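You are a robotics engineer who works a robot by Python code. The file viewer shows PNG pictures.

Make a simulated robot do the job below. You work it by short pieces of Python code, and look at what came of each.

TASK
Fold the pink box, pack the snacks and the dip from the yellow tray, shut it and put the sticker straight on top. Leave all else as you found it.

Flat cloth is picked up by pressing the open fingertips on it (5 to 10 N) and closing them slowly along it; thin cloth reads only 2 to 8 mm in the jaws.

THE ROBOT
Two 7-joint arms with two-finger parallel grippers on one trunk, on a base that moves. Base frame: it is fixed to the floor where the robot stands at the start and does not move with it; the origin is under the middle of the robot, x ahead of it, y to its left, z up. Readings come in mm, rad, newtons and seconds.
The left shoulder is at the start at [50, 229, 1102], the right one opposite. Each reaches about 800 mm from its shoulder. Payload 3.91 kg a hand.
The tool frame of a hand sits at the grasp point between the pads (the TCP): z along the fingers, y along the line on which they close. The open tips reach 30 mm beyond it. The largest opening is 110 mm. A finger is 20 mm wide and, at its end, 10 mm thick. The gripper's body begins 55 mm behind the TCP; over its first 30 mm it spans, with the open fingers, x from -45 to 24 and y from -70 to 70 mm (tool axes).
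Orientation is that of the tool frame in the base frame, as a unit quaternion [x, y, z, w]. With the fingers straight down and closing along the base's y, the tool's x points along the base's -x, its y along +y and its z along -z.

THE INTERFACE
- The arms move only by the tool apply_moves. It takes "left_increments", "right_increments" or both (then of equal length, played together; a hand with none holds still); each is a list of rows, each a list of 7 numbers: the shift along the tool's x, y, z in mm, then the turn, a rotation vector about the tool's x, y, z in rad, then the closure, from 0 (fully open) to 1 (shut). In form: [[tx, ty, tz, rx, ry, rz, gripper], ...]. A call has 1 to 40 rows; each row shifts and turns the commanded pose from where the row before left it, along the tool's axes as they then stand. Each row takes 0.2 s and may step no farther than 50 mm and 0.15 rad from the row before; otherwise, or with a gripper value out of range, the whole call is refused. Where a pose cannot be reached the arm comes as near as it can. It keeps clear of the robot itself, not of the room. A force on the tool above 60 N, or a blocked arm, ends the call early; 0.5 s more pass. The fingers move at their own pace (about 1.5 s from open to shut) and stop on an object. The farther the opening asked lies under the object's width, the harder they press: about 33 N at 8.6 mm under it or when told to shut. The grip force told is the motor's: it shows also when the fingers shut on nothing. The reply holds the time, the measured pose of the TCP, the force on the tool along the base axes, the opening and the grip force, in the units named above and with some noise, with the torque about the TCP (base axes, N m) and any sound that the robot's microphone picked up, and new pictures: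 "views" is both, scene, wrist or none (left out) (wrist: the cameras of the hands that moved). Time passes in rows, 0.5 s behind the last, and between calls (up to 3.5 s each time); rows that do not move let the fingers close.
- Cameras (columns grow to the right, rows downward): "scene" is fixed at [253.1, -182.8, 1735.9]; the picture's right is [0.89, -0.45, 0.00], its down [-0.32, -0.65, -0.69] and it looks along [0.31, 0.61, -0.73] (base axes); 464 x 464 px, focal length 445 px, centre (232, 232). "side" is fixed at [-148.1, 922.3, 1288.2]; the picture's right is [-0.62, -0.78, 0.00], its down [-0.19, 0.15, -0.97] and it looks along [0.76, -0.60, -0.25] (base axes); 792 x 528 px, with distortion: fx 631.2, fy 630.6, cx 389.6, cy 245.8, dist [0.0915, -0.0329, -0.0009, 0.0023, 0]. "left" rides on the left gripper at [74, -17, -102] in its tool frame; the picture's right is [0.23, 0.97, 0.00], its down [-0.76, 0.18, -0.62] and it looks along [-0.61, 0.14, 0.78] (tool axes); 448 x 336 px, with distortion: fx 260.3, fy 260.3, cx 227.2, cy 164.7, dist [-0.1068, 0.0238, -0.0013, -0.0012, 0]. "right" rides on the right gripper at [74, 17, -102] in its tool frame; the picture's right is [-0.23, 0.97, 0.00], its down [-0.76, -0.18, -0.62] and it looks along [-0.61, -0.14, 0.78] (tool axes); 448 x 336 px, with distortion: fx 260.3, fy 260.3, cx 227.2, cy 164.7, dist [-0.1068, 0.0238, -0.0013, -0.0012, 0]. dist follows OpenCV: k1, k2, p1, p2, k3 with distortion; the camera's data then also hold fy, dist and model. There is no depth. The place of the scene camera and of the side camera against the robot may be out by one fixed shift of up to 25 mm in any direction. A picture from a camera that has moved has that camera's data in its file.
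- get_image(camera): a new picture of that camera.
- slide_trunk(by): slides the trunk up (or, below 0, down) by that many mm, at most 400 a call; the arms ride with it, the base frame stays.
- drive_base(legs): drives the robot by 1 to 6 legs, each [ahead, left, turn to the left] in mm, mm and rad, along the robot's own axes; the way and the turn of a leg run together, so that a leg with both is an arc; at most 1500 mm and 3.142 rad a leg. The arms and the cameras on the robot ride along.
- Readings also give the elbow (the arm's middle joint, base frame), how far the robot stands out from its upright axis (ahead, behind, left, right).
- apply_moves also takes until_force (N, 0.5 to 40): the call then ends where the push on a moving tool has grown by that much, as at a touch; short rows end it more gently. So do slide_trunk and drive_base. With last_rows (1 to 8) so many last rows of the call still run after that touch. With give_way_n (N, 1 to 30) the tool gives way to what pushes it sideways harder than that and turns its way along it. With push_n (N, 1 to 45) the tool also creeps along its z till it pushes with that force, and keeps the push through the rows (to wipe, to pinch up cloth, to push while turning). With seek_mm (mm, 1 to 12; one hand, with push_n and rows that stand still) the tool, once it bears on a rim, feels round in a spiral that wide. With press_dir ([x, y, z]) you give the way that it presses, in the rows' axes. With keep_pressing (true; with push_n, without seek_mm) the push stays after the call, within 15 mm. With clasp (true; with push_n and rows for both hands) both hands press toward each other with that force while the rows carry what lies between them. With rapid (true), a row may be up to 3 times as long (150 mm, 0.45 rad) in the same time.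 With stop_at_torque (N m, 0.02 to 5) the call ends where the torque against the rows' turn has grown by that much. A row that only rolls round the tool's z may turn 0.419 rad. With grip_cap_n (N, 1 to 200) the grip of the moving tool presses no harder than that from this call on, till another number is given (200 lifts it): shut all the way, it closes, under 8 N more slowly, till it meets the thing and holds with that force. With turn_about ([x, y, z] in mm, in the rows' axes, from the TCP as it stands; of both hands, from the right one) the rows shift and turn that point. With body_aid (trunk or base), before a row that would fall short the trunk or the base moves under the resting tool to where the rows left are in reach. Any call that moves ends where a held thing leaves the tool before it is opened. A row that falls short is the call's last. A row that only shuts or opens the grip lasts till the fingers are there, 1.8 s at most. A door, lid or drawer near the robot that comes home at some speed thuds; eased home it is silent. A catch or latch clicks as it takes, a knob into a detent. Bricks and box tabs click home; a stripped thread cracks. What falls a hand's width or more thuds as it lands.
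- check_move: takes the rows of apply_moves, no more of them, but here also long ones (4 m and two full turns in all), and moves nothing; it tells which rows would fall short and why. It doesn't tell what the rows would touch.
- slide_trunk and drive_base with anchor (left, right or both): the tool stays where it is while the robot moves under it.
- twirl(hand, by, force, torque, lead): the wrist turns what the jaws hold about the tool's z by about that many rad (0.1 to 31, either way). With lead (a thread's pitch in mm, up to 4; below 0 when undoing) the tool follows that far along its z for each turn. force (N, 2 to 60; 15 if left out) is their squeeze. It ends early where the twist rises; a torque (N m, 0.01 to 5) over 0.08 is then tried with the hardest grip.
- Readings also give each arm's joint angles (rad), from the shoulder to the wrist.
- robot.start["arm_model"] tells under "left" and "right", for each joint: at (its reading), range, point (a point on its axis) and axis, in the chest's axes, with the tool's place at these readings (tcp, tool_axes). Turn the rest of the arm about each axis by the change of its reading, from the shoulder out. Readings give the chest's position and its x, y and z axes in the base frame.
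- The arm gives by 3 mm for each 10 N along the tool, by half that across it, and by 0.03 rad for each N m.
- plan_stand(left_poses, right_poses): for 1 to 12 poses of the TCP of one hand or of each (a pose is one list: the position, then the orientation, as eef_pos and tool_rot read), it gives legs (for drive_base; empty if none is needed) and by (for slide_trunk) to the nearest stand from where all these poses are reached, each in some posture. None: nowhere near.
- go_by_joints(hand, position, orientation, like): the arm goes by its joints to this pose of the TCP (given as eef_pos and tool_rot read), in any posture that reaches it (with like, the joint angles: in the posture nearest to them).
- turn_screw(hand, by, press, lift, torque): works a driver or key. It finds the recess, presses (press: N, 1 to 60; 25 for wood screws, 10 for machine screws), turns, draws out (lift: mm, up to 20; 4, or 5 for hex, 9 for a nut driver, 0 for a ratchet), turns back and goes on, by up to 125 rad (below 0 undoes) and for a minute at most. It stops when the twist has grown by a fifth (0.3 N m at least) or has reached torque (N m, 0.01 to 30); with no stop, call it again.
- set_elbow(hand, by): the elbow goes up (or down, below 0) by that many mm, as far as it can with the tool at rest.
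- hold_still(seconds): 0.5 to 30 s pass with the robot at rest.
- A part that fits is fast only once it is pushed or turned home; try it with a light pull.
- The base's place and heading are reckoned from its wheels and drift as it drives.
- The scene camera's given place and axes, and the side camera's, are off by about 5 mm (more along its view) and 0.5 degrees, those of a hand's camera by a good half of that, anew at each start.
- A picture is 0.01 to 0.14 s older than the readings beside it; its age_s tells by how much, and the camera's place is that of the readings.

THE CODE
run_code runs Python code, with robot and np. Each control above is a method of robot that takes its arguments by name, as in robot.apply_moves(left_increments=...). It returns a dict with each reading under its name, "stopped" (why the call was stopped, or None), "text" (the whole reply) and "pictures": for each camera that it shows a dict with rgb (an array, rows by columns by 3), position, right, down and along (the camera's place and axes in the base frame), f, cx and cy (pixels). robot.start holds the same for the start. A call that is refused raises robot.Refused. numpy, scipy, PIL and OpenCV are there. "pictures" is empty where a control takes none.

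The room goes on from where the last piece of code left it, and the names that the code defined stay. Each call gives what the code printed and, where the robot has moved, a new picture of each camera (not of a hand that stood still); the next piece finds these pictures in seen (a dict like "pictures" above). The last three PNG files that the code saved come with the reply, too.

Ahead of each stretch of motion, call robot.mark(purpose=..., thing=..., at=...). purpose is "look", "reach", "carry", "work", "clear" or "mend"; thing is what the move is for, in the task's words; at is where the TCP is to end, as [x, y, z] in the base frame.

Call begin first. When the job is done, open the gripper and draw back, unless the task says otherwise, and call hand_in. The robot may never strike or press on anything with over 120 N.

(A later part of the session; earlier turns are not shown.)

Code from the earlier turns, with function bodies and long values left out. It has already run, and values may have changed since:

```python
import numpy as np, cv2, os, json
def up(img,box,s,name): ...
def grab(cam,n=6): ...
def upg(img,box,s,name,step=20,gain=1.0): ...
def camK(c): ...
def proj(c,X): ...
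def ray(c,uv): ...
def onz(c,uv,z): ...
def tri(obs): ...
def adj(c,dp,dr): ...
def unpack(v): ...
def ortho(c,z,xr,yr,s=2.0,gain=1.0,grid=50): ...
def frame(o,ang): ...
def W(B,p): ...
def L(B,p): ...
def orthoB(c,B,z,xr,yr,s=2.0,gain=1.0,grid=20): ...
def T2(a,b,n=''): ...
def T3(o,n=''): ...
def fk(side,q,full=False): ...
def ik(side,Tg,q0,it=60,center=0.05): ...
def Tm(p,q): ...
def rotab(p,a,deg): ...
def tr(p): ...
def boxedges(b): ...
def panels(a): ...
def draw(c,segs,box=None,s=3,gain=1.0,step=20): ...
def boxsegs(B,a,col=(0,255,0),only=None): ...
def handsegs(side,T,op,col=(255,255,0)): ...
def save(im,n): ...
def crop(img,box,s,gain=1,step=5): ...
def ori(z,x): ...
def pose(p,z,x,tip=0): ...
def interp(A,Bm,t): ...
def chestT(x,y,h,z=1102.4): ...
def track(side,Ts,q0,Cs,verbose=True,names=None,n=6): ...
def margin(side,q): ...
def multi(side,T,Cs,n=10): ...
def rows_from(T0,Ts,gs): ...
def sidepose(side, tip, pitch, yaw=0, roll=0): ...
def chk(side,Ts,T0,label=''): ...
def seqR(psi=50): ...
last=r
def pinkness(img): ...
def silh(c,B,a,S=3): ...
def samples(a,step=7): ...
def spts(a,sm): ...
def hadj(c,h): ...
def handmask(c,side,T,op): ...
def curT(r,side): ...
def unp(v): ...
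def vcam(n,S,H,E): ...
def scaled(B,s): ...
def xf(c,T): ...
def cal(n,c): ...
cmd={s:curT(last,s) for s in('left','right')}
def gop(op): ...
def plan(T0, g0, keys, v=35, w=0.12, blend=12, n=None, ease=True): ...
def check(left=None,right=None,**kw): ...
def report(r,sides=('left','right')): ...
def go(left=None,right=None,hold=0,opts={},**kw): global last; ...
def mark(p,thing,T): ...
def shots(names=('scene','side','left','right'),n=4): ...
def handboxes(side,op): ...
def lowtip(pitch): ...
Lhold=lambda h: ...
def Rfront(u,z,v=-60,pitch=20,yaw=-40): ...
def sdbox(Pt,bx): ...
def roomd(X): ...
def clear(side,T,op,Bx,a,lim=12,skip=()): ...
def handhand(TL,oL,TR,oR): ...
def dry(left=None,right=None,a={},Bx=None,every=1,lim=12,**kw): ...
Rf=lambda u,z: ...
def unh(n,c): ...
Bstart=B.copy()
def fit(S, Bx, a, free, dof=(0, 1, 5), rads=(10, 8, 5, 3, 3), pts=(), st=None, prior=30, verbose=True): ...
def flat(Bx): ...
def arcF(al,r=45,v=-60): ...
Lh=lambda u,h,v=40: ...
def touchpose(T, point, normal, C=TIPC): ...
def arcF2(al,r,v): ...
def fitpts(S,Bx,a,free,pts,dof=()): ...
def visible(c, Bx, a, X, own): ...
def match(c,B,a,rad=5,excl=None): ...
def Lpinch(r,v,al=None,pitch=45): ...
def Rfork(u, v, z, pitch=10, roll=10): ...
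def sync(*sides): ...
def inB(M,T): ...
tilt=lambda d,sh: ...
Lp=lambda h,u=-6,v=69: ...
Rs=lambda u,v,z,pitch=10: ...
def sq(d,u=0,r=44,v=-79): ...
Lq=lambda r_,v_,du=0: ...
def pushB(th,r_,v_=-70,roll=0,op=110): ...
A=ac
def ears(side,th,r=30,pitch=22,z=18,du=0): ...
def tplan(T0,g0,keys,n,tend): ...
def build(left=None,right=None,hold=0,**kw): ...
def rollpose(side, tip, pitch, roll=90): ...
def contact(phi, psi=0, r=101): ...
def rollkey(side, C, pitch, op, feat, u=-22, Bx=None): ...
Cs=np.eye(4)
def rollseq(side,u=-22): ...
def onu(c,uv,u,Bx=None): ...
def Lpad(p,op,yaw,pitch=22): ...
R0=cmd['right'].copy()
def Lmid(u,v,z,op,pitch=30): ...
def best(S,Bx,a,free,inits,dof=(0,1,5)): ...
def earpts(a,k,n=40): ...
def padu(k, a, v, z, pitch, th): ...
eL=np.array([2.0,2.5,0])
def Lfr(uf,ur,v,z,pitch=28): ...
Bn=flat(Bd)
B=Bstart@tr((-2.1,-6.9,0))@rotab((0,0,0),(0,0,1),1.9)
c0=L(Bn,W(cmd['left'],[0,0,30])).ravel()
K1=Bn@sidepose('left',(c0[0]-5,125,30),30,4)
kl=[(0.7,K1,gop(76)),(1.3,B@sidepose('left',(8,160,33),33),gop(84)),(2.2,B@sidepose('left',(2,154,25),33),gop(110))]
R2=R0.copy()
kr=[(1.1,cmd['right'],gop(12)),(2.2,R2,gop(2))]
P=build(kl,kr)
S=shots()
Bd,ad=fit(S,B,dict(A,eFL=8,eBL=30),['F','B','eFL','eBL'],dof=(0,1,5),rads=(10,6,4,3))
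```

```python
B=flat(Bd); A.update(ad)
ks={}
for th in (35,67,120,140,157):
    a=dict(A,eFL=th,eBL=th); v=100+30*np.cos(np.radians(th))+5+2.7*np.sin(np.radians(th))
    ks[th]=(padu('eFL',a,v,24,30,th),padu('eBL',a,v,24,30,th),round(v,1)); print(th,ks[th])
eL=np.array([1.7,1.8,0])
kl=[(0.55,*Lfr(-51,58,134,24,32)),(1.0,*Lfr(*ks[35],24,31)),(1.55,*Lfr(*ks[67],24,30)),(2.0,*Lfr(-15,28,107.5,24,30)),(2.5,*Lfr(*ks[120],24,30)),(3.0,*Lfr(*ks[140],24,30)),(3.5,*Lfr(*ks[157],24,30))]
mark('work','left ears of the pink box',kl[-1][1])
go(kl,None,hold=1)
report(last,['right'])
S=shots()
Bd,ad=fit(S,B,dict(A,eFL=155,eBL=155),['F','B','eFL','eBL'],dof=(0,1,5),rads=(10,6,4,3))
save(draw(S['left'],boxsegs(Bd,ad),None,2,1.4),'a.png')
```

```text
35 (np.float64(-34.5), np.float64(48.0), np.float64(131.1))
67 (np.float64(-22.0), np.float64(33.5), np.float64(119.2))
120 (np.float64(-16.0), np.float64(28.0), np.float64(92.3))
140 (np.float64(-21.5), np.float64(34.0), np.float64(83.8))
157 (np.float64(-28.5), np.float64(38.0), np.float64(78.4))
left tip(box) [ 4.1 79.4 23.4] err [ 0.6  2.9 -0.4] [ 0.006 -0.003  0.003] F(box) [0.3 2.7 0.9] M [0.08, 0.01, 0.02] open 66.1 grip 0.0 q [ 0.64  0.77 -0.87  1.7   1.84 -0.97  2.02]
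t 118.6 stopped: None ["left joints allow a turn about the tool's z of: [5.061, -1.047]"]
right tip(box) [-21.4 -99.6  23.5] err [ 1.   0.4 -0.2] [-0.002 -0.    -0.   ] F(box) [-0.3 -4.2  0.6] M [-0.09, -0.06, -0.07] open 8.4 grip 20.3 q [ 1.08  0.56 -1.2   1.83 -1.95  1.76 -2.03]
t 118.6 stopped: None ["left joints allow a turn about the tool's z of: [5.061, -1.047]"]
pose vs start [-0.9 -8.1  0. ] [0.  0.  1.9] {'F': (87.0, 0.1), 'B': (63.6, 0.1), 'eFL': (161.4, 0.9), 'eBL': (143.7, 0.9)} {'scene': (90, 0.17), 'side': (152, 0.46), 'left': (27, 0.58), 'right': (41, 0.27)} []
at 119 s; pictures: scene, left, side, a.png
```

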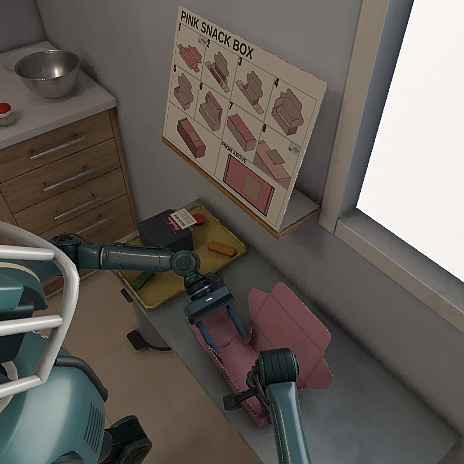

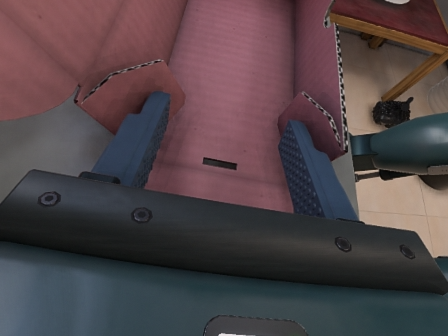

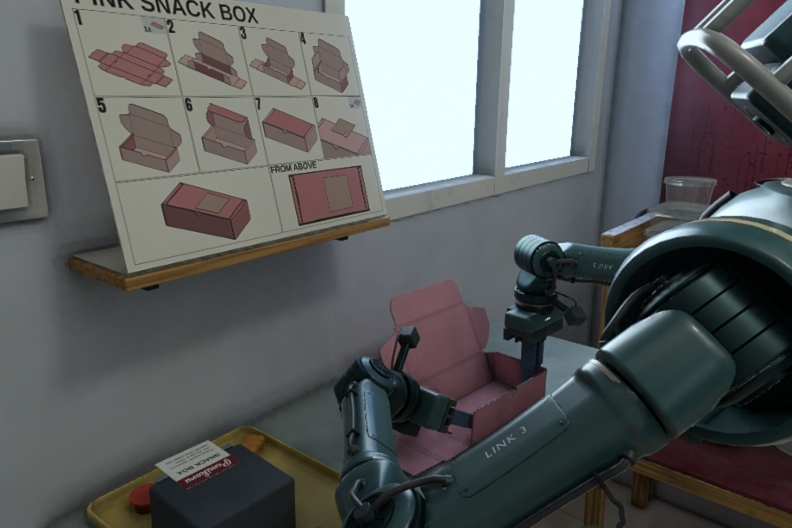

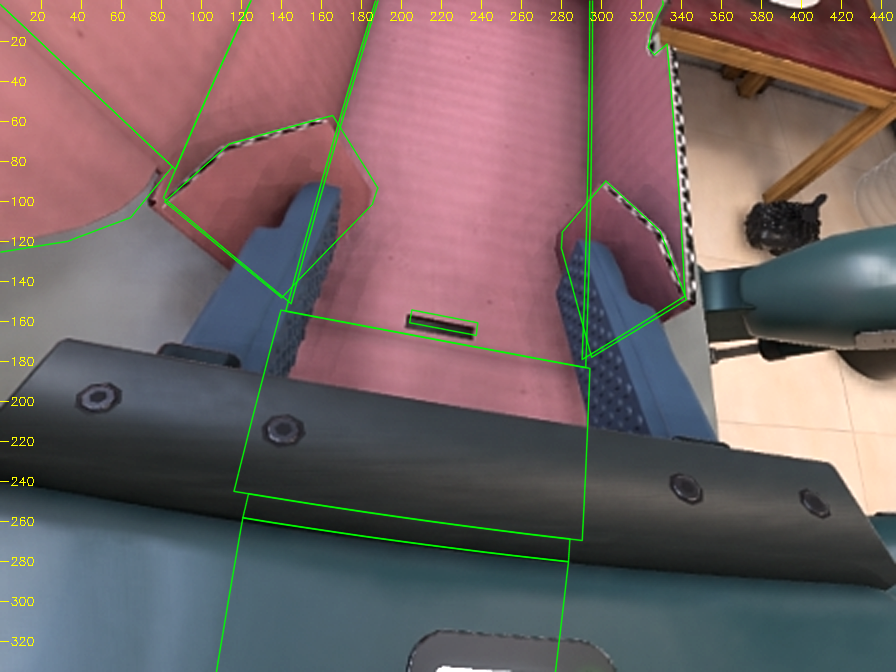

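```python
kl=[(0.3,*Lfr(-28,43,78.5,24,30)),(0.9,*Lfr(-16,29,104,25,30)),(1.35,*Lfr(-2,28,126,38,30)),(1.8,*Lfr(20,29,120,62,30)),(2.4,*Lfr(28,28,93,63,30))]
mark('reach','back left ear of the pink box',kl[-1][1])
go(kl,None,hold=1)
S=shots()
Bd,ad=fit(S,B,dict(A,eFL=88,eBL=80),['F','B','eFL','eBL'],dof=(0,1,5),rads=(10,6,4,3))
save(draw(S['left'],boxsegs(Bd,ad),None,2,1.4),'a.png')
save(draw(S['side'],boxsegs(Bd,ad),(380,330,520,470),7,1.4),'b.png')
save(draw(S['scene'],boxsegs(Bd,ad),(170,270,290,390),8,1.4),'c.png')
```

```text
left tip(box) [26.5 91.6 62.6] err [-0.   0.3 -0.2] [ 0.007 -0.003  0.006] F(box) [ 0.6 -0.5 -0.8] M [0.0, 0.01, 0.01] open 0.0 grip 23.0 q [ 0.72  0.77 -0.83  1.66  1.88 -1.06  2.06]
t 121.5 stopped: None ["left joints allow a turn about the tool's z of: [5.061, -1.047]"]
pose vs start [-0.5 -6.3  0. ] [0.  0.  1.7] {'F': (87.2, 0.1), 'B': (63.8, 0.1), 'eFL': (84.9, 0.7), 'eBL': (74.2, 0.9)} {'scene': (114, 0.26), 'side': (74, 0.52), 'left': (52, 0.69), 'right': (43, 0.35)} []
at 122 s; pictures: scene, left, side, a.png, b.png, c.png
```

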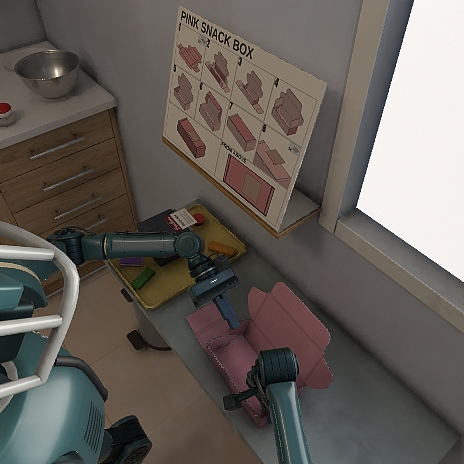

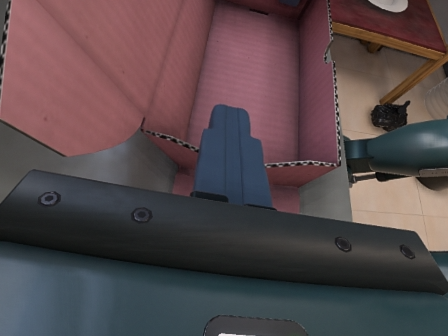

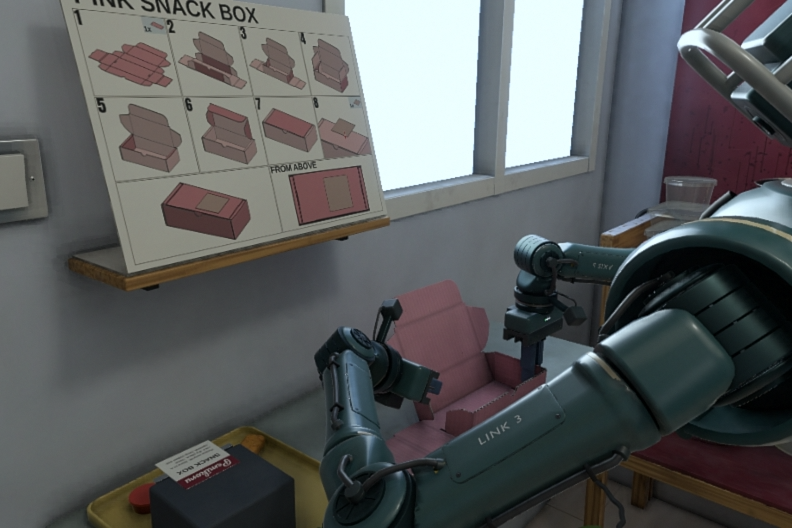

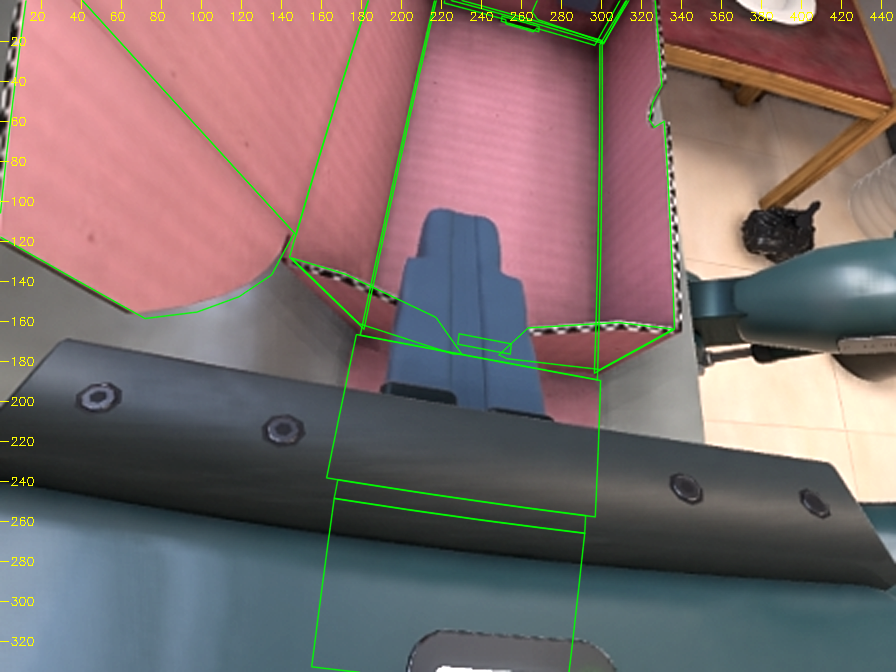

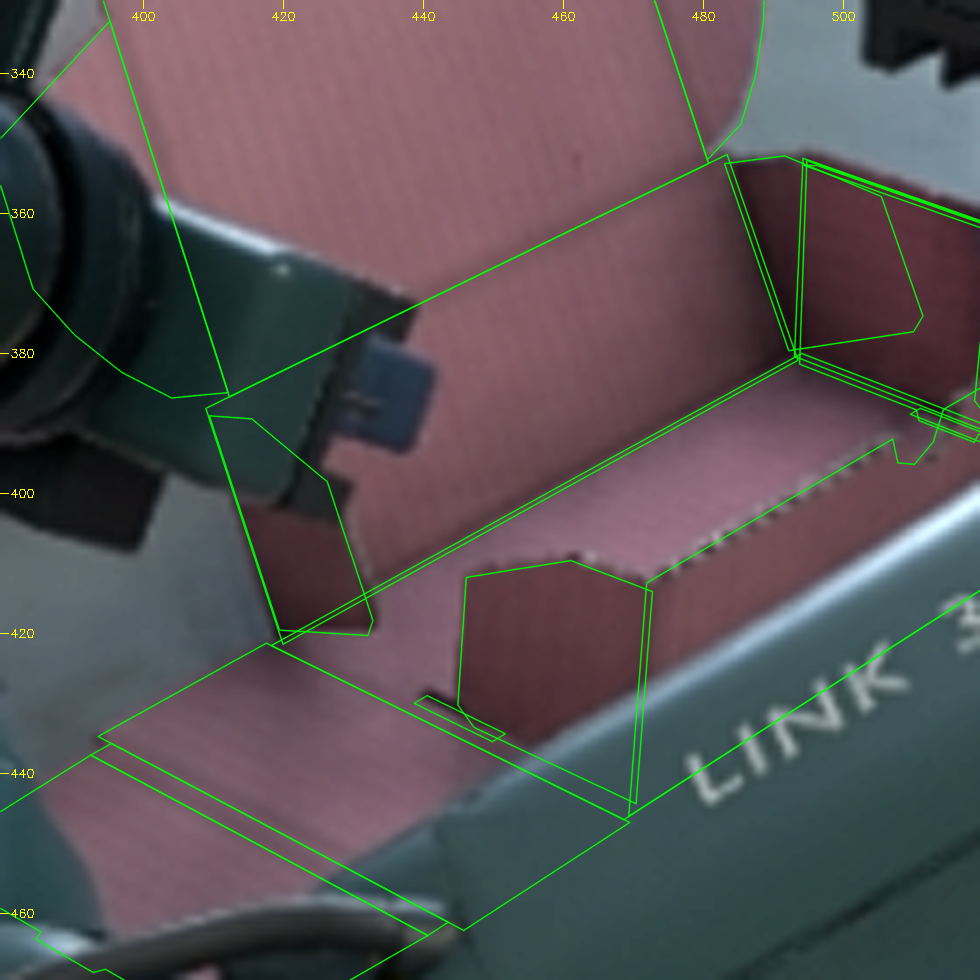

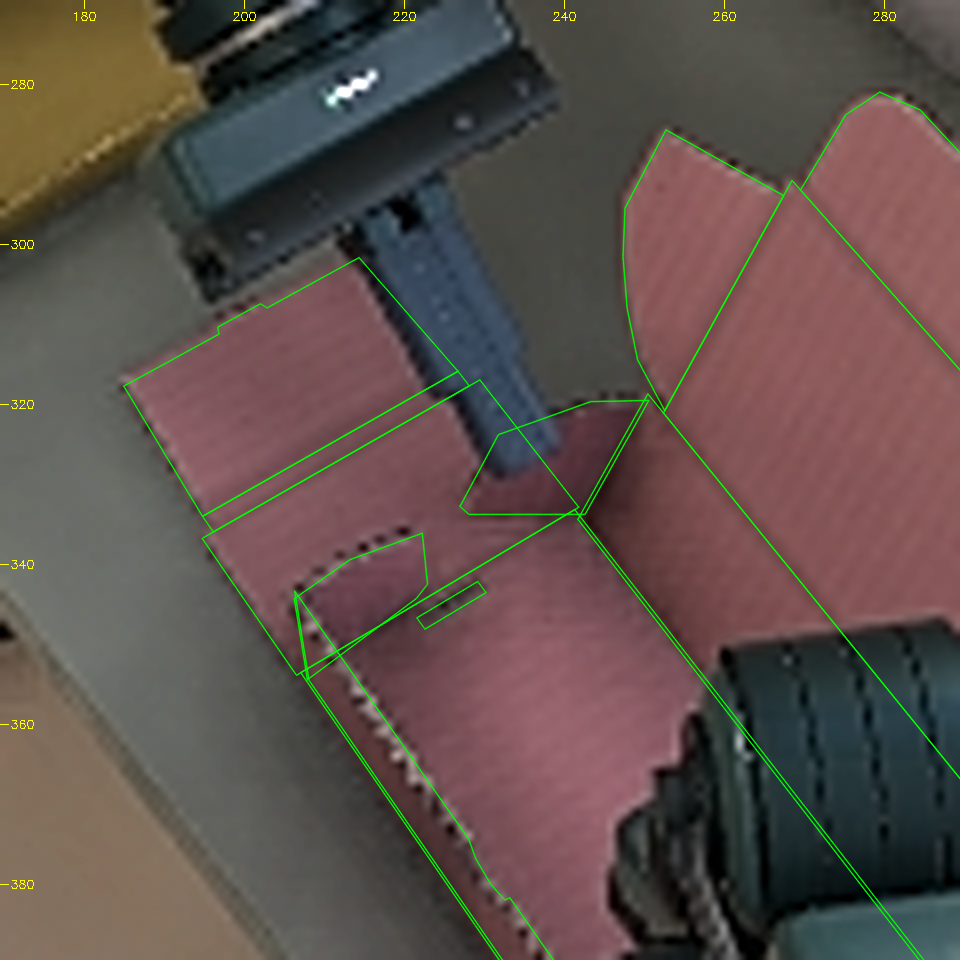

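```python
B=flat(Bd); A.update(ad)
def Lt(u,v,z,pitch=30): return B@sidepose('left',(u,v,z),pitch)
kl=[(0.7,Lt(28,91,51),1.0),(1.2,Lt(26.5,91,48.5),1.0),(1.7,Lt(19,91,46.3),1.0),(2.2,Lt(11.5,91,42.5),1.0),(2.7,Lt(5,91,38),1.0)]
kr=[(0.5,cmd['right'],gop(2)),(1.1,cmd['right'],gop(10.5))]
mark('work','back wall of the pink box',kl[-1][1])
go(kl,kr,hold=2,opts=dict(until_force=25))
S=shots()
o=best(S,B,A,['F','B','eFL','eBL'],[dict(B=88),dict(B=72)])
Bd,ad=o[0]
save(draw(S['left'],boxsegs(Bd,ad),None,2,1.4),'a.png')
save(draw(S['side'],boxsegs(Bd,ad),(380,250,620,470),4,1.4),'b.png')
save(draw(S['right'],[],(195,80,265,140),14,1.2,step=10),'c.png')
```

```text
left tip(box) [ 6.3 91.9 38.9] err [1.1 0.9 1.1] [ 0.006 -0.003  0.003] F(box) [ 0.7 -0.7  0.4] M [-0.02, -0.01, 0.04] open 0.0 grip 23.2 q [ 0.66  0.8  -0.86  1.7   1.88 -1.    2.01]
right tip(box) [ -22.4 -100.5   24.3] err [0.6 0.1 0.6] [ 0.002  0.006 -0.002] F(box) [-0.1 -0.6  2.5] M [-0.03, -0.01, 0.0] open 10.0 grip 2.3 q [ 1.08  0.56 -1.2   1.82 -1.95  1.76 -2.03]
t 124.9 stopped: None ["left joints allow a turn about the tool's z of: [5.061, -1.047]", "right joints allow a turn about the tool's z of: [5.061, -1.047]"]
pose vs start [  5.8 -10.4   0. ] [0.  0.  2.1] {'F': (75.1, 0.3), 'B': (83.7, 0.4), 'eFL': (75.5, 0.7), 'eBL': (29.4, 10.5)} {'scene': (49, 1.44), 'side': (105, 0.68), 'left': (25, 0.73), 'right': (23, 0.4)} []
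pose vs start [ 4.6 -9.3  0. ] [0.  0.  2.3] {'F': (76.0, 0.3), 'B': (66.6, 0.2), 'eFL': (77.6, 0.7), 'eBL': (62.5, 0.8)} {'scene': (100, 0.43), 'side': (152, 0.9), 'left': (37, 1.46), 'right': (23, 0.35)} []
at 125 s; pictures: scene, left, side, a.png, b.png, c.png
```

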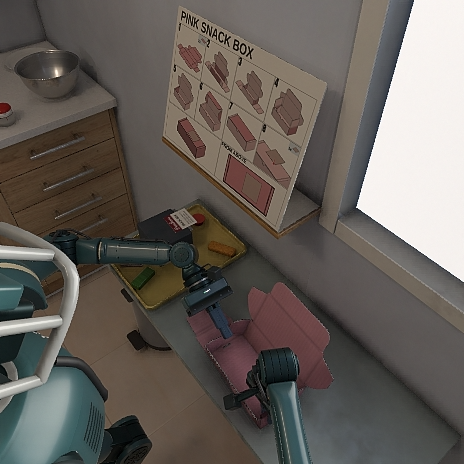

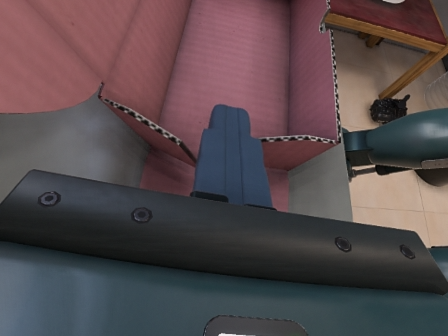

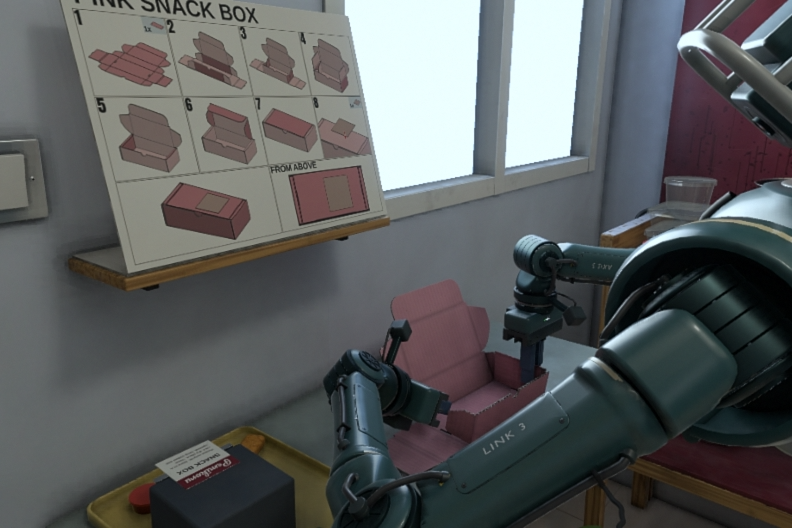

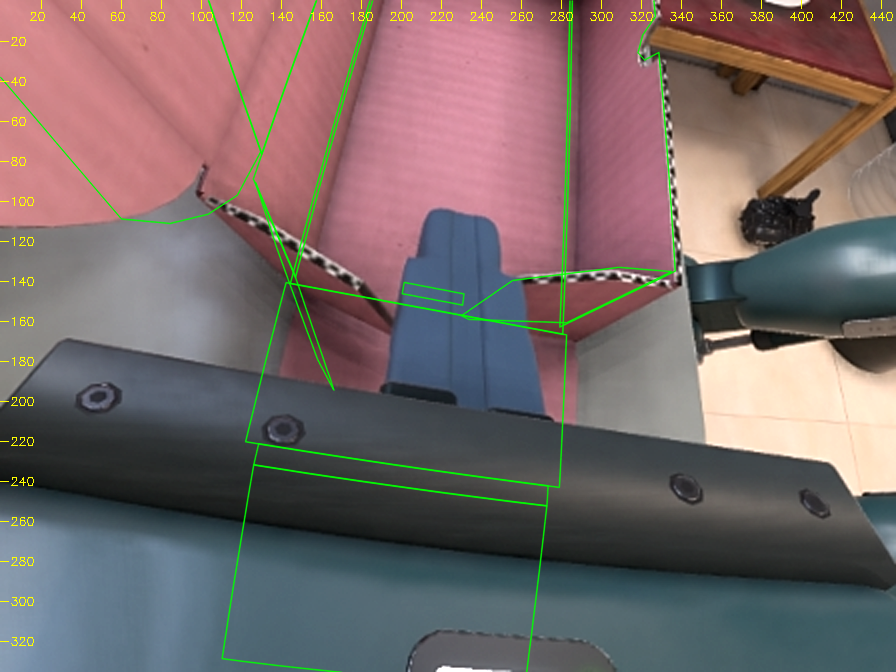

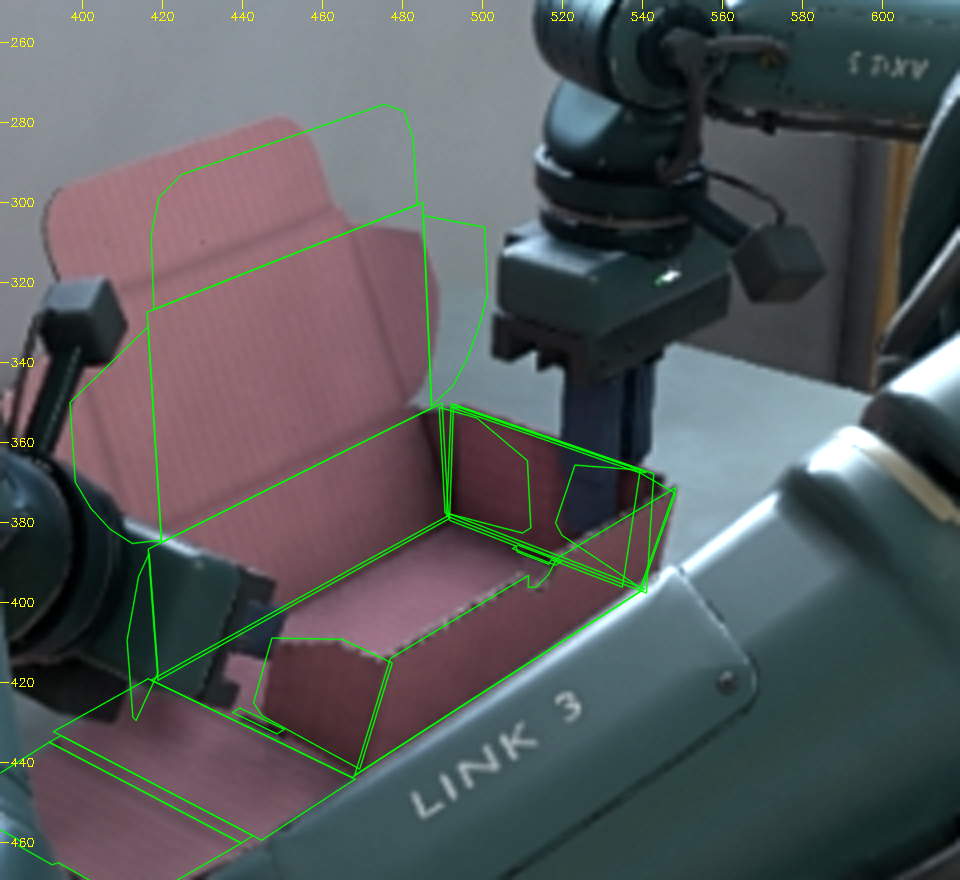

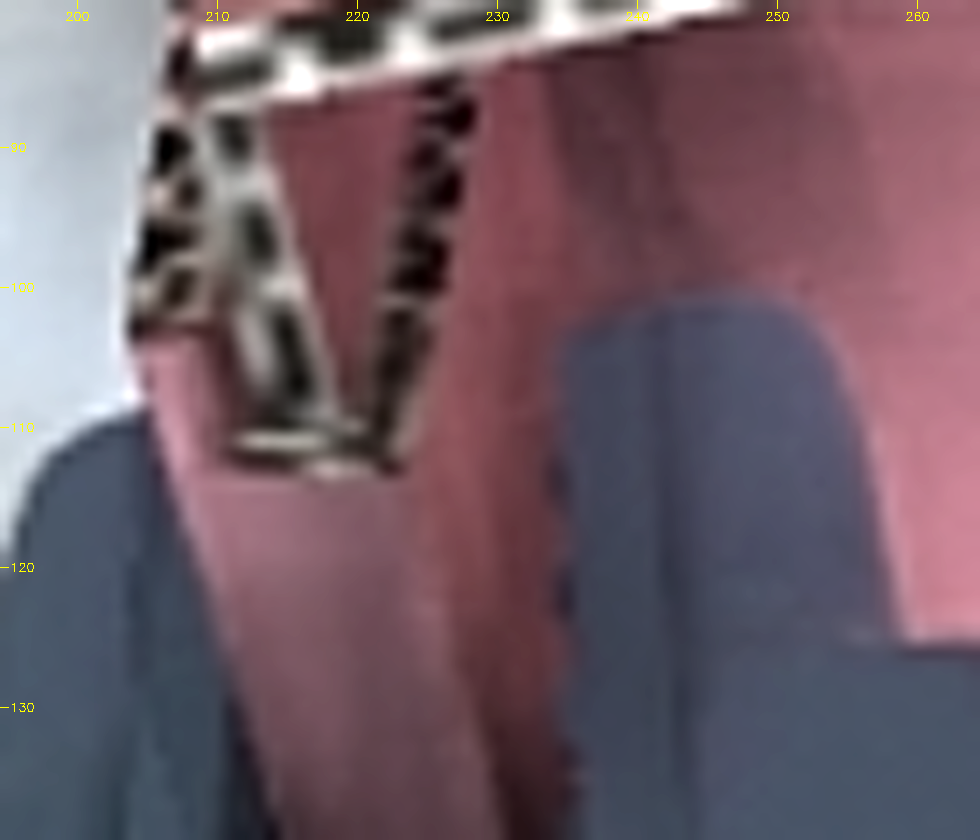

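```python
Bd,ad=fit(S,B,dict(A,F=76,B=64,eFL=84,eBL=70),['F','B','eFL','eBL','Lid'],dof=(0,1,5),rads=(5,4,3))
save(draw(S['left'],boxsegs(Bd,ad),None,2,1.4),'a.png')
S8=shots(('side',),10)
save(draw(S8['side'],boxsegs(Bd,ad,only=('eBR','sR','iR')),(470,335,520,390),18,1.8,step=10),'b.png')
save(draw(S8['side'],[],(470,335,520,390),18,1.8,step=10),'c.png')
```

```text
pose vs start [-0.2 -7.7  0. ] [0.  0.  1.4] {'F': (81.7, 0.2), 'B': (63.3, 0.4), 'eFL': (82.1, 0.7), 'eBL': (64.4, 0.7), 'Lid': (2.5, 0.6)} {'scene': (101, 0.47), 'side': (140, 1.49), 'left': (39, 0.56), 'right': (36, 0.85)} []
at 125 s; pictures: a.png, b.png, c.png
```

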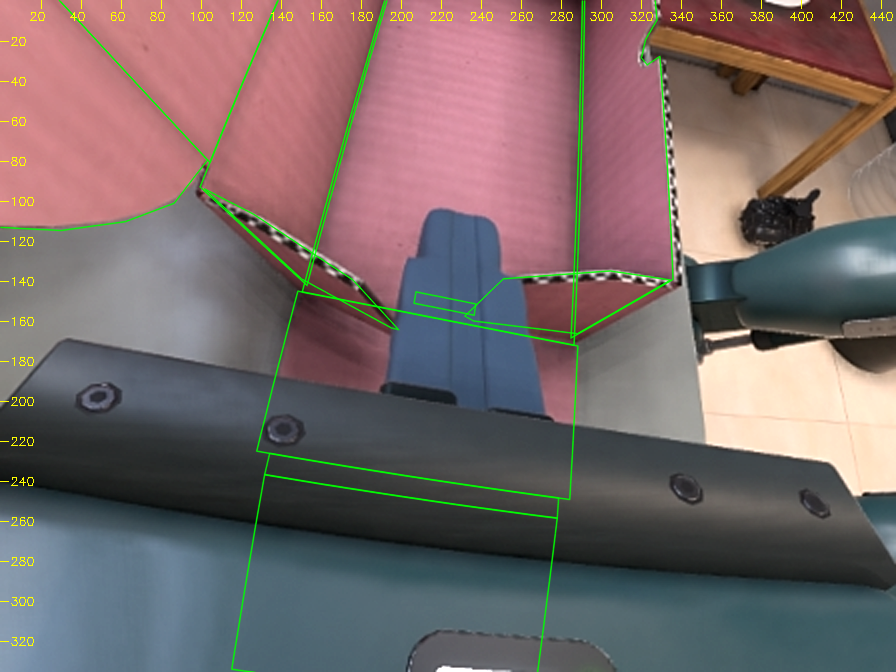

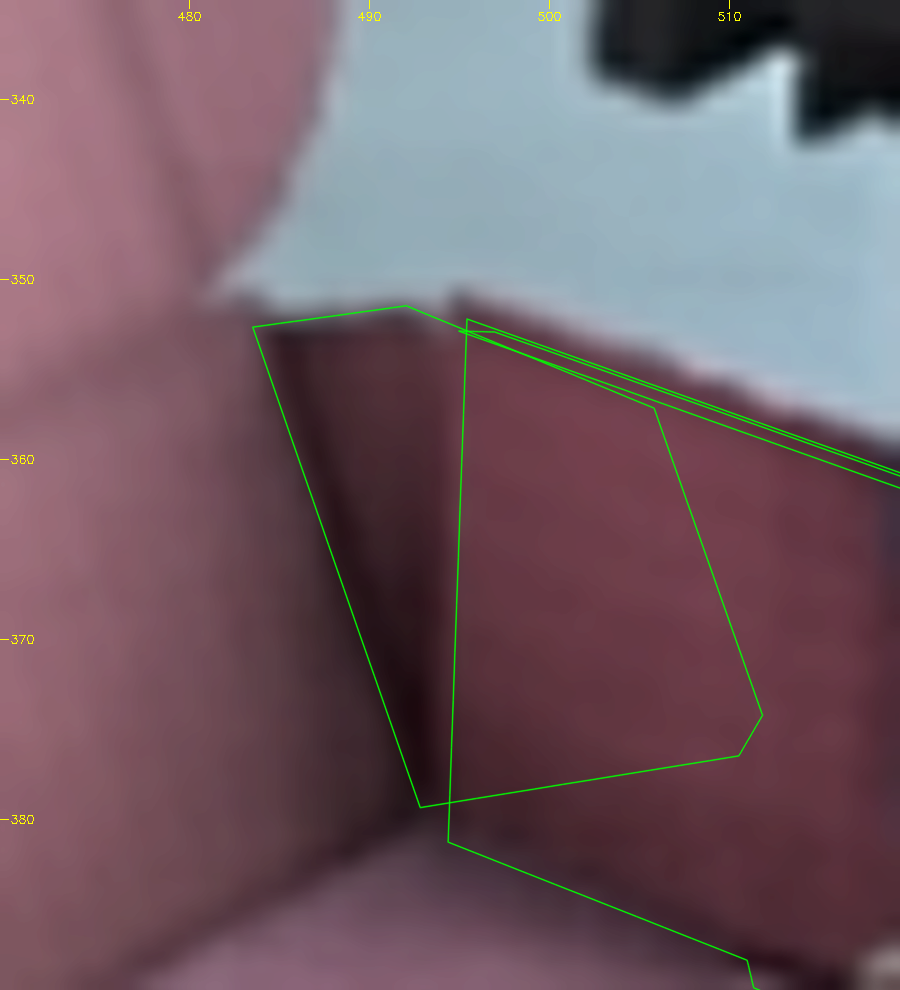

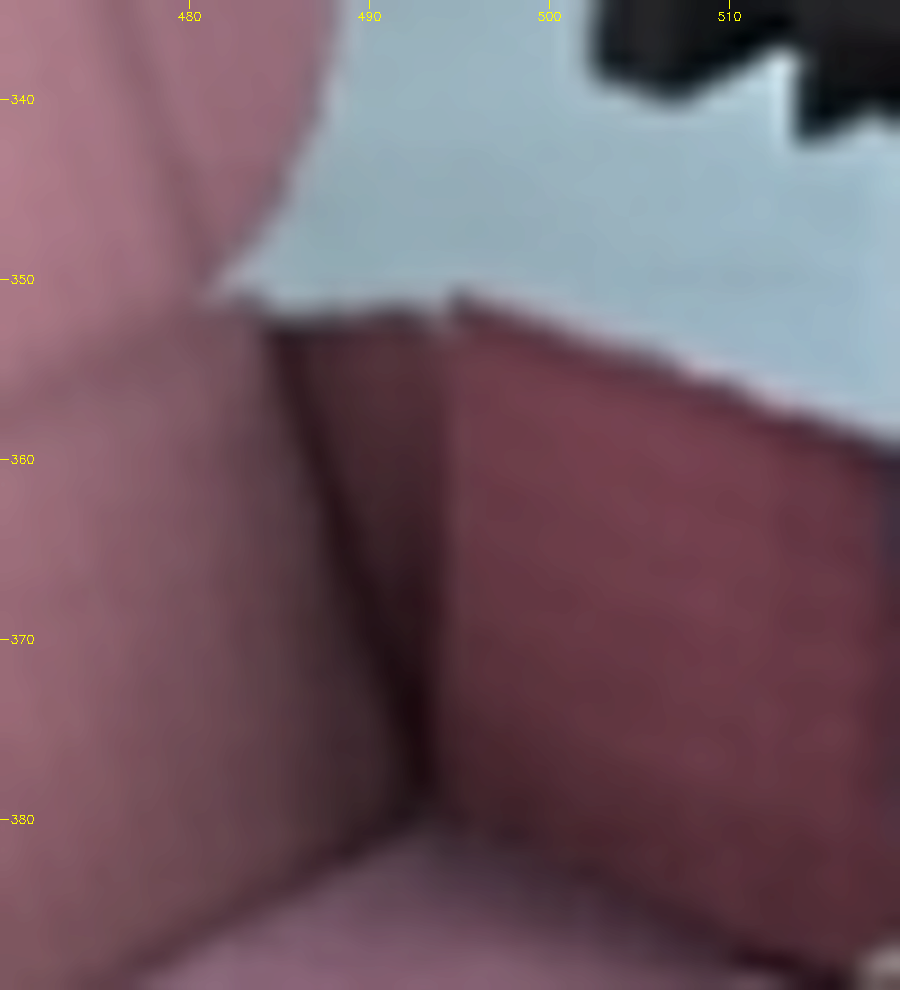

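```python
B=flat(Bd); A.update(ad); A['Lid']=1
def Bpinch(v,r,ang,pitch=23,du=0):
    return B@rotab((49.5,0,-1),(0,1,0),90-ang)@sidepose('left',(50+du,v,r-1),pitch)
kl=[(0.7,Lt(7,128,46,28),1.0),(1.3,B@sidepose('left',(45,135,42),27,0,13),gop(14)),(1.9,Bpinch(122,50,64,26),gop(26)),(2.4,Bpinch(100,57,64,24),gop(26)),(3.0,Bpinch(73,57,64,21),gop(22))]
P=build(kl)
for T,g in list(zip(*P['left'])): print(L(B,W(T,[0,0,30])).round(0),round(110*(1-g)),clear('left',T,110*(1-g),B,A,14,skip=('oL','sL','iL','base'))[:5])
check(kl+[(4.5,Bpinch(73,57,91,21),1.0)])
Cs[:3,:3]=np.array(last['chest axes']).T; Cs[:3,3]=last['chest position']
q=np.array(last['left_joint angles'])
for k in kl:
    q,ep,er=ik('left',np.linalg.inv(Cs)@k[1],q); _,pts,_=fk('left',q,True); print(L(Bstart,W(Cs,pts[[3,5]])).round(0).tolist())
```

```text
[ 5. 98. 40.] 0 [(3.2, 'f+', 'eFL'), (7.9, 'f-', 'eBL'), (8.1, 'f-2', 'eBL'), (13.0, 'f-', 'eFL')]
[  6. 111.  43.] 0 [(5.1, 'f-', 'eBL'), (7.8, 'f+', 'eFL'), (13.8, 'f+', 'eBL')]
[  7. 124.  45.] 0 [(10.1, 'f-', 'eBL')]
[  9. 131.  46.] 1 [(12.3, 'f-', 'eBL')]
[ 22. 134.  44.] 5 [(10.8, 'f-', 'eBL'), (14.0, 'f+', 'eBL')]
[ 39. 135.  42.] 11 [(12.2, 'f+', 'eBL')]
[ 50. 134.  42.] 16 [(12.9, 'f+', 'eBL')]
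[ 61. 130.  43.] 22 [(13.5, 'f+', 'eBL')]
[ 70. 125.  43.] 25 [(12.3, 'f+', 'eBL')]
[ 73. 119.  45.] 26 [(8.8, 'f+', 'eBL'), (12.0, 'f+', 'wL')]
[ 74. 110.  48.] 26 [(2.4, 'f+', 'eBL'), (11.6, 'f+', 'wL'), (11.9, 'f+2', 'wL')]
[ 75. 100.  50.] 26 [(-2.5, 'f+', 'eBL'), (12.1, 'f+', 'wL'), (12.1, 'f+2', 'wL'), (12.2, 'f+', 'B'), (12.9, 'f+', 'Lid')]
[75. 89. 50.] 25 [(1.0, 'f+', 'eBL'), (8.9, 'f+2', 'eBL'), (11.5, 'f+', 'B'), (11.5, 'f+', 'wL'), (11.5, 'f+2', 'wL')]
[75. 78. 50.] 23 [(3.9, 'f+', 'eBL'), (4.1, 'f+2', 'eBL'), (9.8, 'body', 'wL'), (10.5, 'f+2', 'wL'), (10.6, 'f+', 'B')]
[75. 73. 50.] 22 [(5.3, 'body', 'wL'), (5.4, 'f+2', 'eBL'), (6.2, 'f+', 'eBL'), (10.0, 'f+2', 'wL'), (10.0, 'f+3', 'wL')]
23 rows: every row is in reach
[[-266.0, 457.0, 144.0], [-1.0, 315.0, 149.0]]
[[-225.0, 422.0, 140.0], [59.0, 325.0, 139.0]]
[[-186.0, 383.0, 146.0], [106.0, 315.0, 130.0]]
[[-184.0, 372.0, 140.0], [107.0, 296.0, 130.0]]
[[-186.0, 357.0, 128.0], [103.0, 273.0, 121.0]]
at 125 s; pictures: scene, side
```

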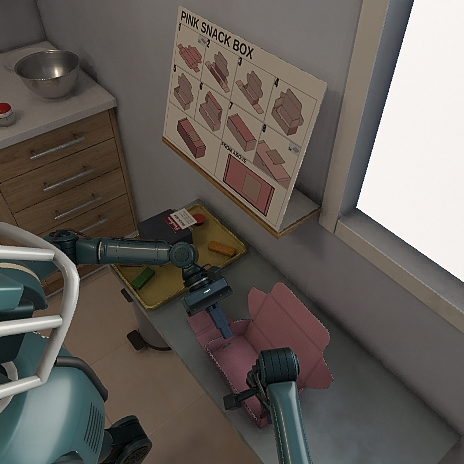

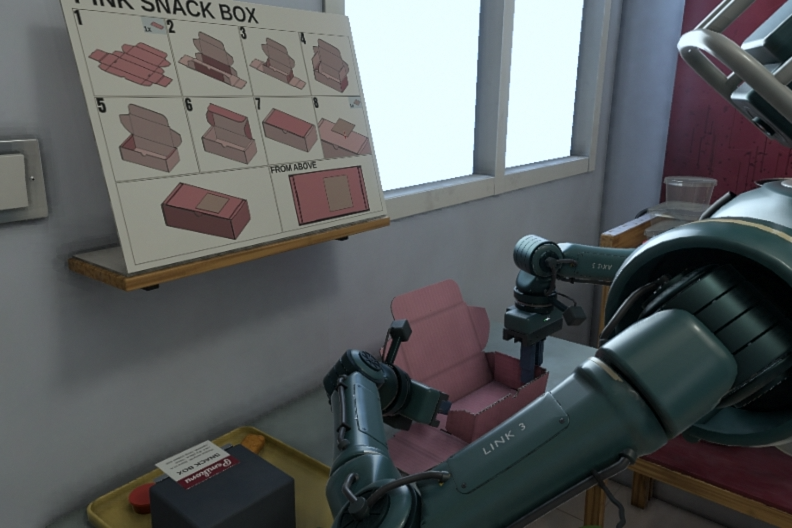

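```python
kl=[(0.7,Lt(7,128,46,28),1.0),(1.3,B@sidepose('left',(47,134,44),27,0,14),gop(14)),(1.8,Bpinch(126,54,64,25),gop(26)),(2.25,Bpinch(113,68,64,24),gop(26)),(2.65,Bpinch(96,66,64,23),gop(26)),(3.2,Bpinch(75,57,64,21),gop(18)),(3.6,Bpinch(75,57,64,21),1.0)]
P=build(kl)
for T,g in list(zip(*P['left']))[7:-2]: print(L(B,W(T,[0,0,30])).round(0),round(110*(1-g)),clear('left',T,110*(1-g),B,A,8,skip=('oL','sL','iL','base'))[:5])
```

```text
[ 65. 130.  46.] 23 []
[ 74. 126.  47.] 26 []
[ 78. 121.  53.] 26 []
[ 80. 115.  59.] 26 []
[ 80. 107.  60.] 26 [(7.2, 'f+', 'eBL')]
[79. 98. 58.] 26 [(5.5, 'f+', 'eBL')]
[78. 89. 56.] 25 [(6.4, 'f+', 'eBL')]
[76. 79. 52.] 22 [(5.4, 'f+', 'eBL'), (6.4, 'f+2', 'eBL')]
[75. 75. 50.] 18 [(4.2, 'f+', 'eBL'), (4.2, 'f+2', 'eBL'), (7.3, 'body', 'wL')]
at 125 s; pictures: none, as the robot has not moved
```

```python
mark('mend','back wall of the pink box',kl[-1][1])
go(kl,None,hold=1)
F0=np.array(last['left_ft_force'])
kl=[(0.55*(i+1),Bpinch(75,56,a_,21),1.0) for i,a_ in enumerate((71,81,91))]
mark('work','back wall of the pink box',kl[-1][1])
go(kl,None,hold=2,opts=dict(until_force=18))
report(last,['right'])
S=shots()
o=best(S,B,A,['F','B','Lid','eFL','eBL'],[dict(B=89),dict(B=70,Lid=15)],dof=(0,1,2,3,4,5))
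Bd,ad=o[0]
save(draw(S['left'],boxsegs(Bd,ad),None,2,1.4),'a.png')
save(draw(S['side'],boxsegs(Bd,ad),(380,250,620,470),4,1.4),'b.png')
save(draw(S['right'],[],(195,70,265,130),14,1.2,step=10),'c.png')
```

```text
left tip(box) [75.2 77.7 50.6] err [-0.1  2.7  0.7] [ 0.003 -0.002  0.001] F(box) [-0.3  0.2  3.9] M [0.04, 0.0, 0.0] open 2.5 grip 33.2 q [ 0.85  0.5  -0.84  1.09  2.12 -1.34  2.1 ]
t 129.6 stopped: None ["left joints allow a turn about the tool's z of: [5.061, -1.047]"]
left tip(box) [53.2 80.4 56.9] err [3.2 5.8 2. ] [0.003 0.007 0.016] F(box) [4.6 5.5 4.8] M [-0.02, 0.38, 0.38] open 3.8 grip 33.4 q [ 0.69  0.65 -0.78  1.47  2.01 -1.08  1.85]
t 132.0 stopped: None ["left joints allow a turn about the tool's z of: [4.887, -1.222]"]
right tip(box) [ -24.2 -101.3   22.3] err [-1.1 -2.  -1.4] [-0.003  0.01   0.002] F(box) [-3.9 -5.4  0.8] M [-0.08, 0.1, 0.04] open 10.9 grip 3.6 q [ 1.08  0.56 -1.2   1.82 -1.95  1.76 -2.04]
t 132.0 stopped: None ["left joints allow a turn about the tool's z of: [4.887, -1.222]"]
pose vs start [-12.8  -7.   17.3] [-0.1 11.8  5.7] {'F': (101.2, 0.5), 'B': (73.7, 0.3), 'Lid': (31.1, 0.4), 'eFL': (57.9, 1.4), 'eBL': (75.2, 3.1)} {'scene': (54, 0.48), 'side': (138, 0.47), 'left': (48, 0.24), 'right': (33, 0.47)} []
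pose vs start [-12.9  -7.1  17.4] [-0.1 11.8  5.6] {'F': (101.3, 0.5), 'B': (73.6, 0.3), 'Lid': (31.2, 0.4), 'eFL': (57.6, 1.4), 'eBL': (75.0, 3.1)} {'scene': (54, 0.47), 'side': (137, 0.44), 'left': (48, 0.24), 'right': (33, 0.45)} []
at 132 s; pictures: scene, left, side, a.png, b.png, c.png
```

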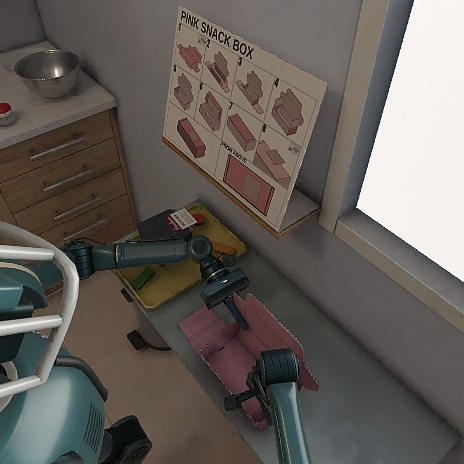

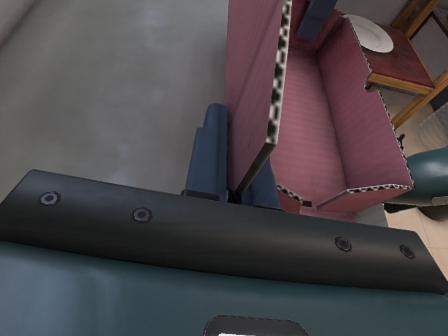

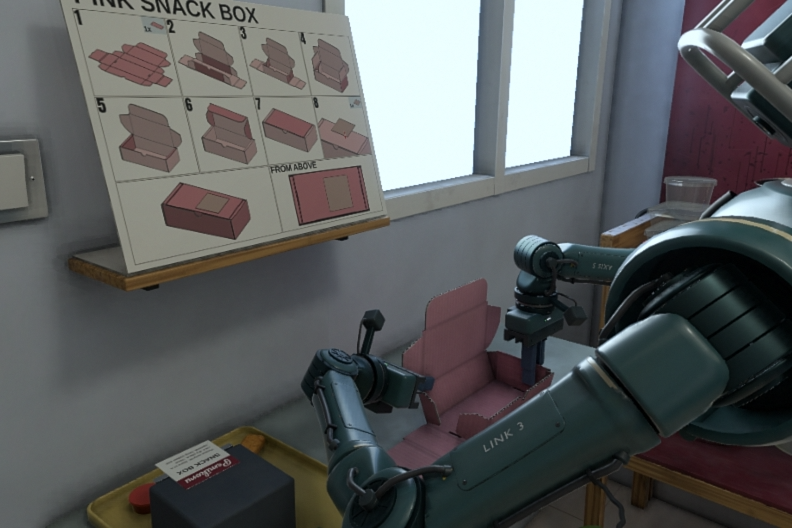

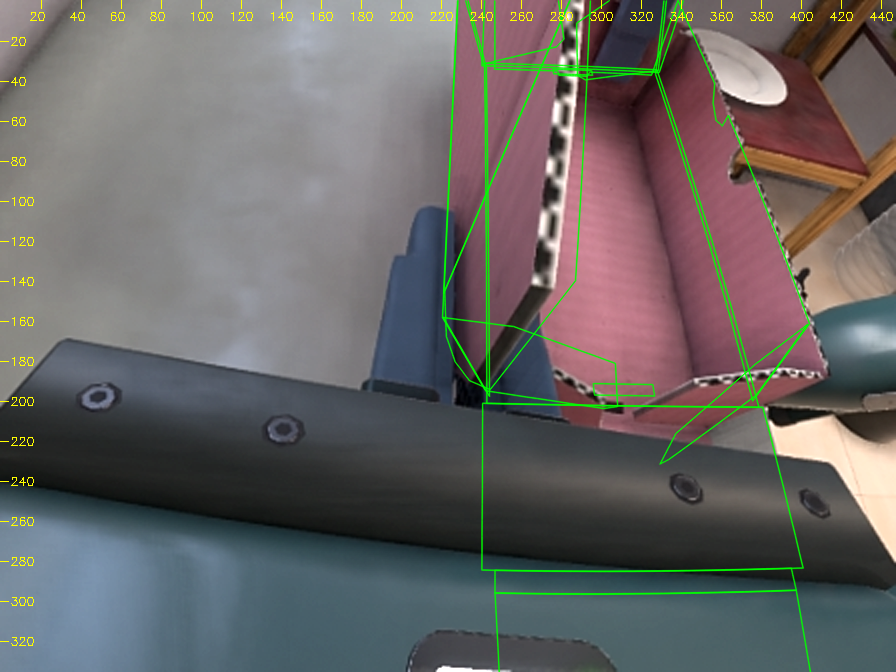

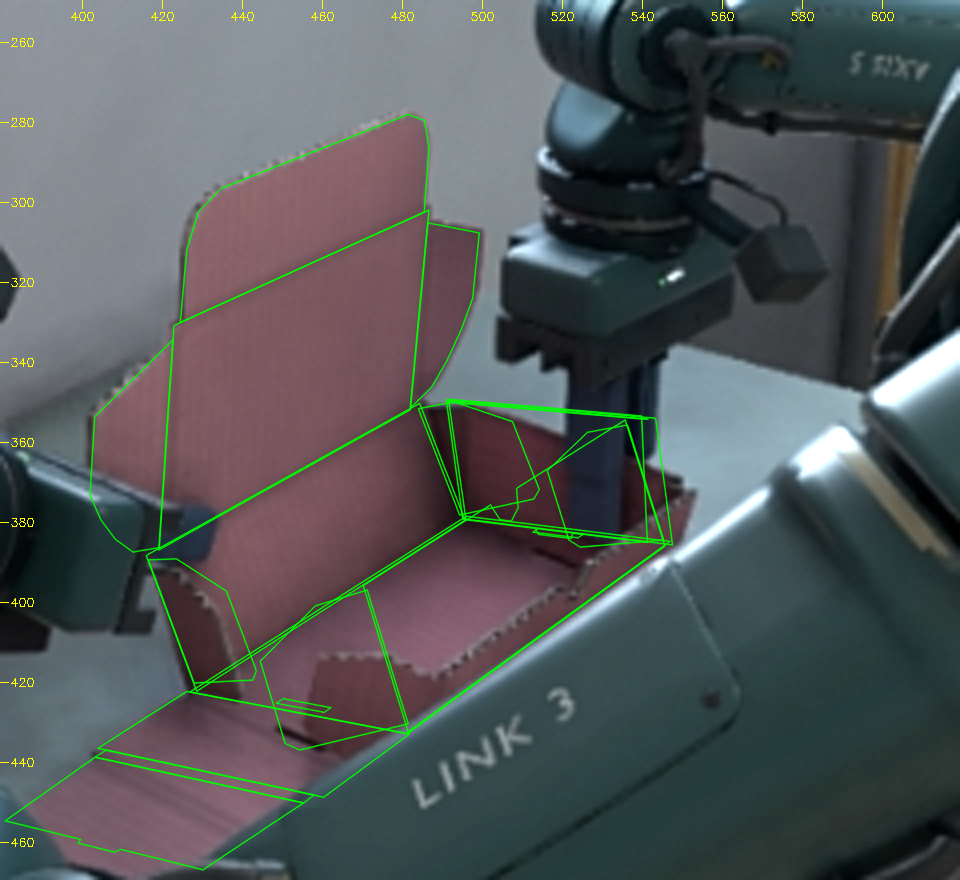

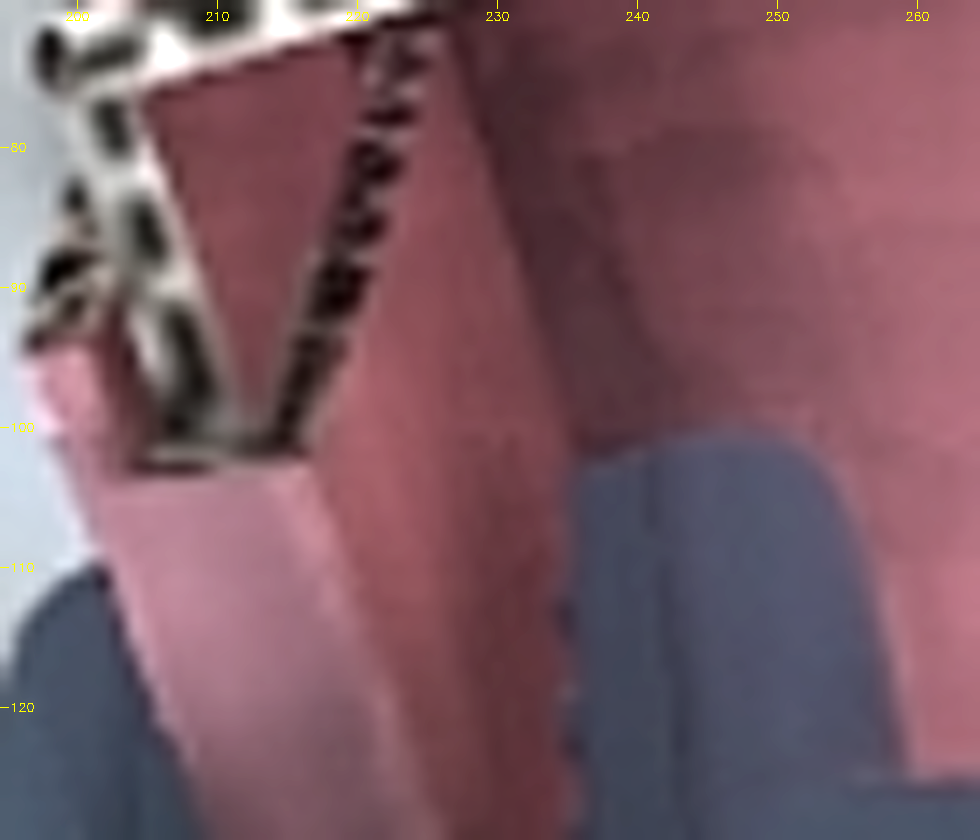

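```python
S=shots(n=6)
save(draw(S['left'],[],(200,0,448,240),4,1.5),'a.png')
save(draw(S['side'],[],(400,330,580,470),6,1.7),'b.png')
save(draw(S['right'],[],None,2,1.1),'c.png')
```

```text
at 132 s; pictures: a.png, b.png, c.png
```

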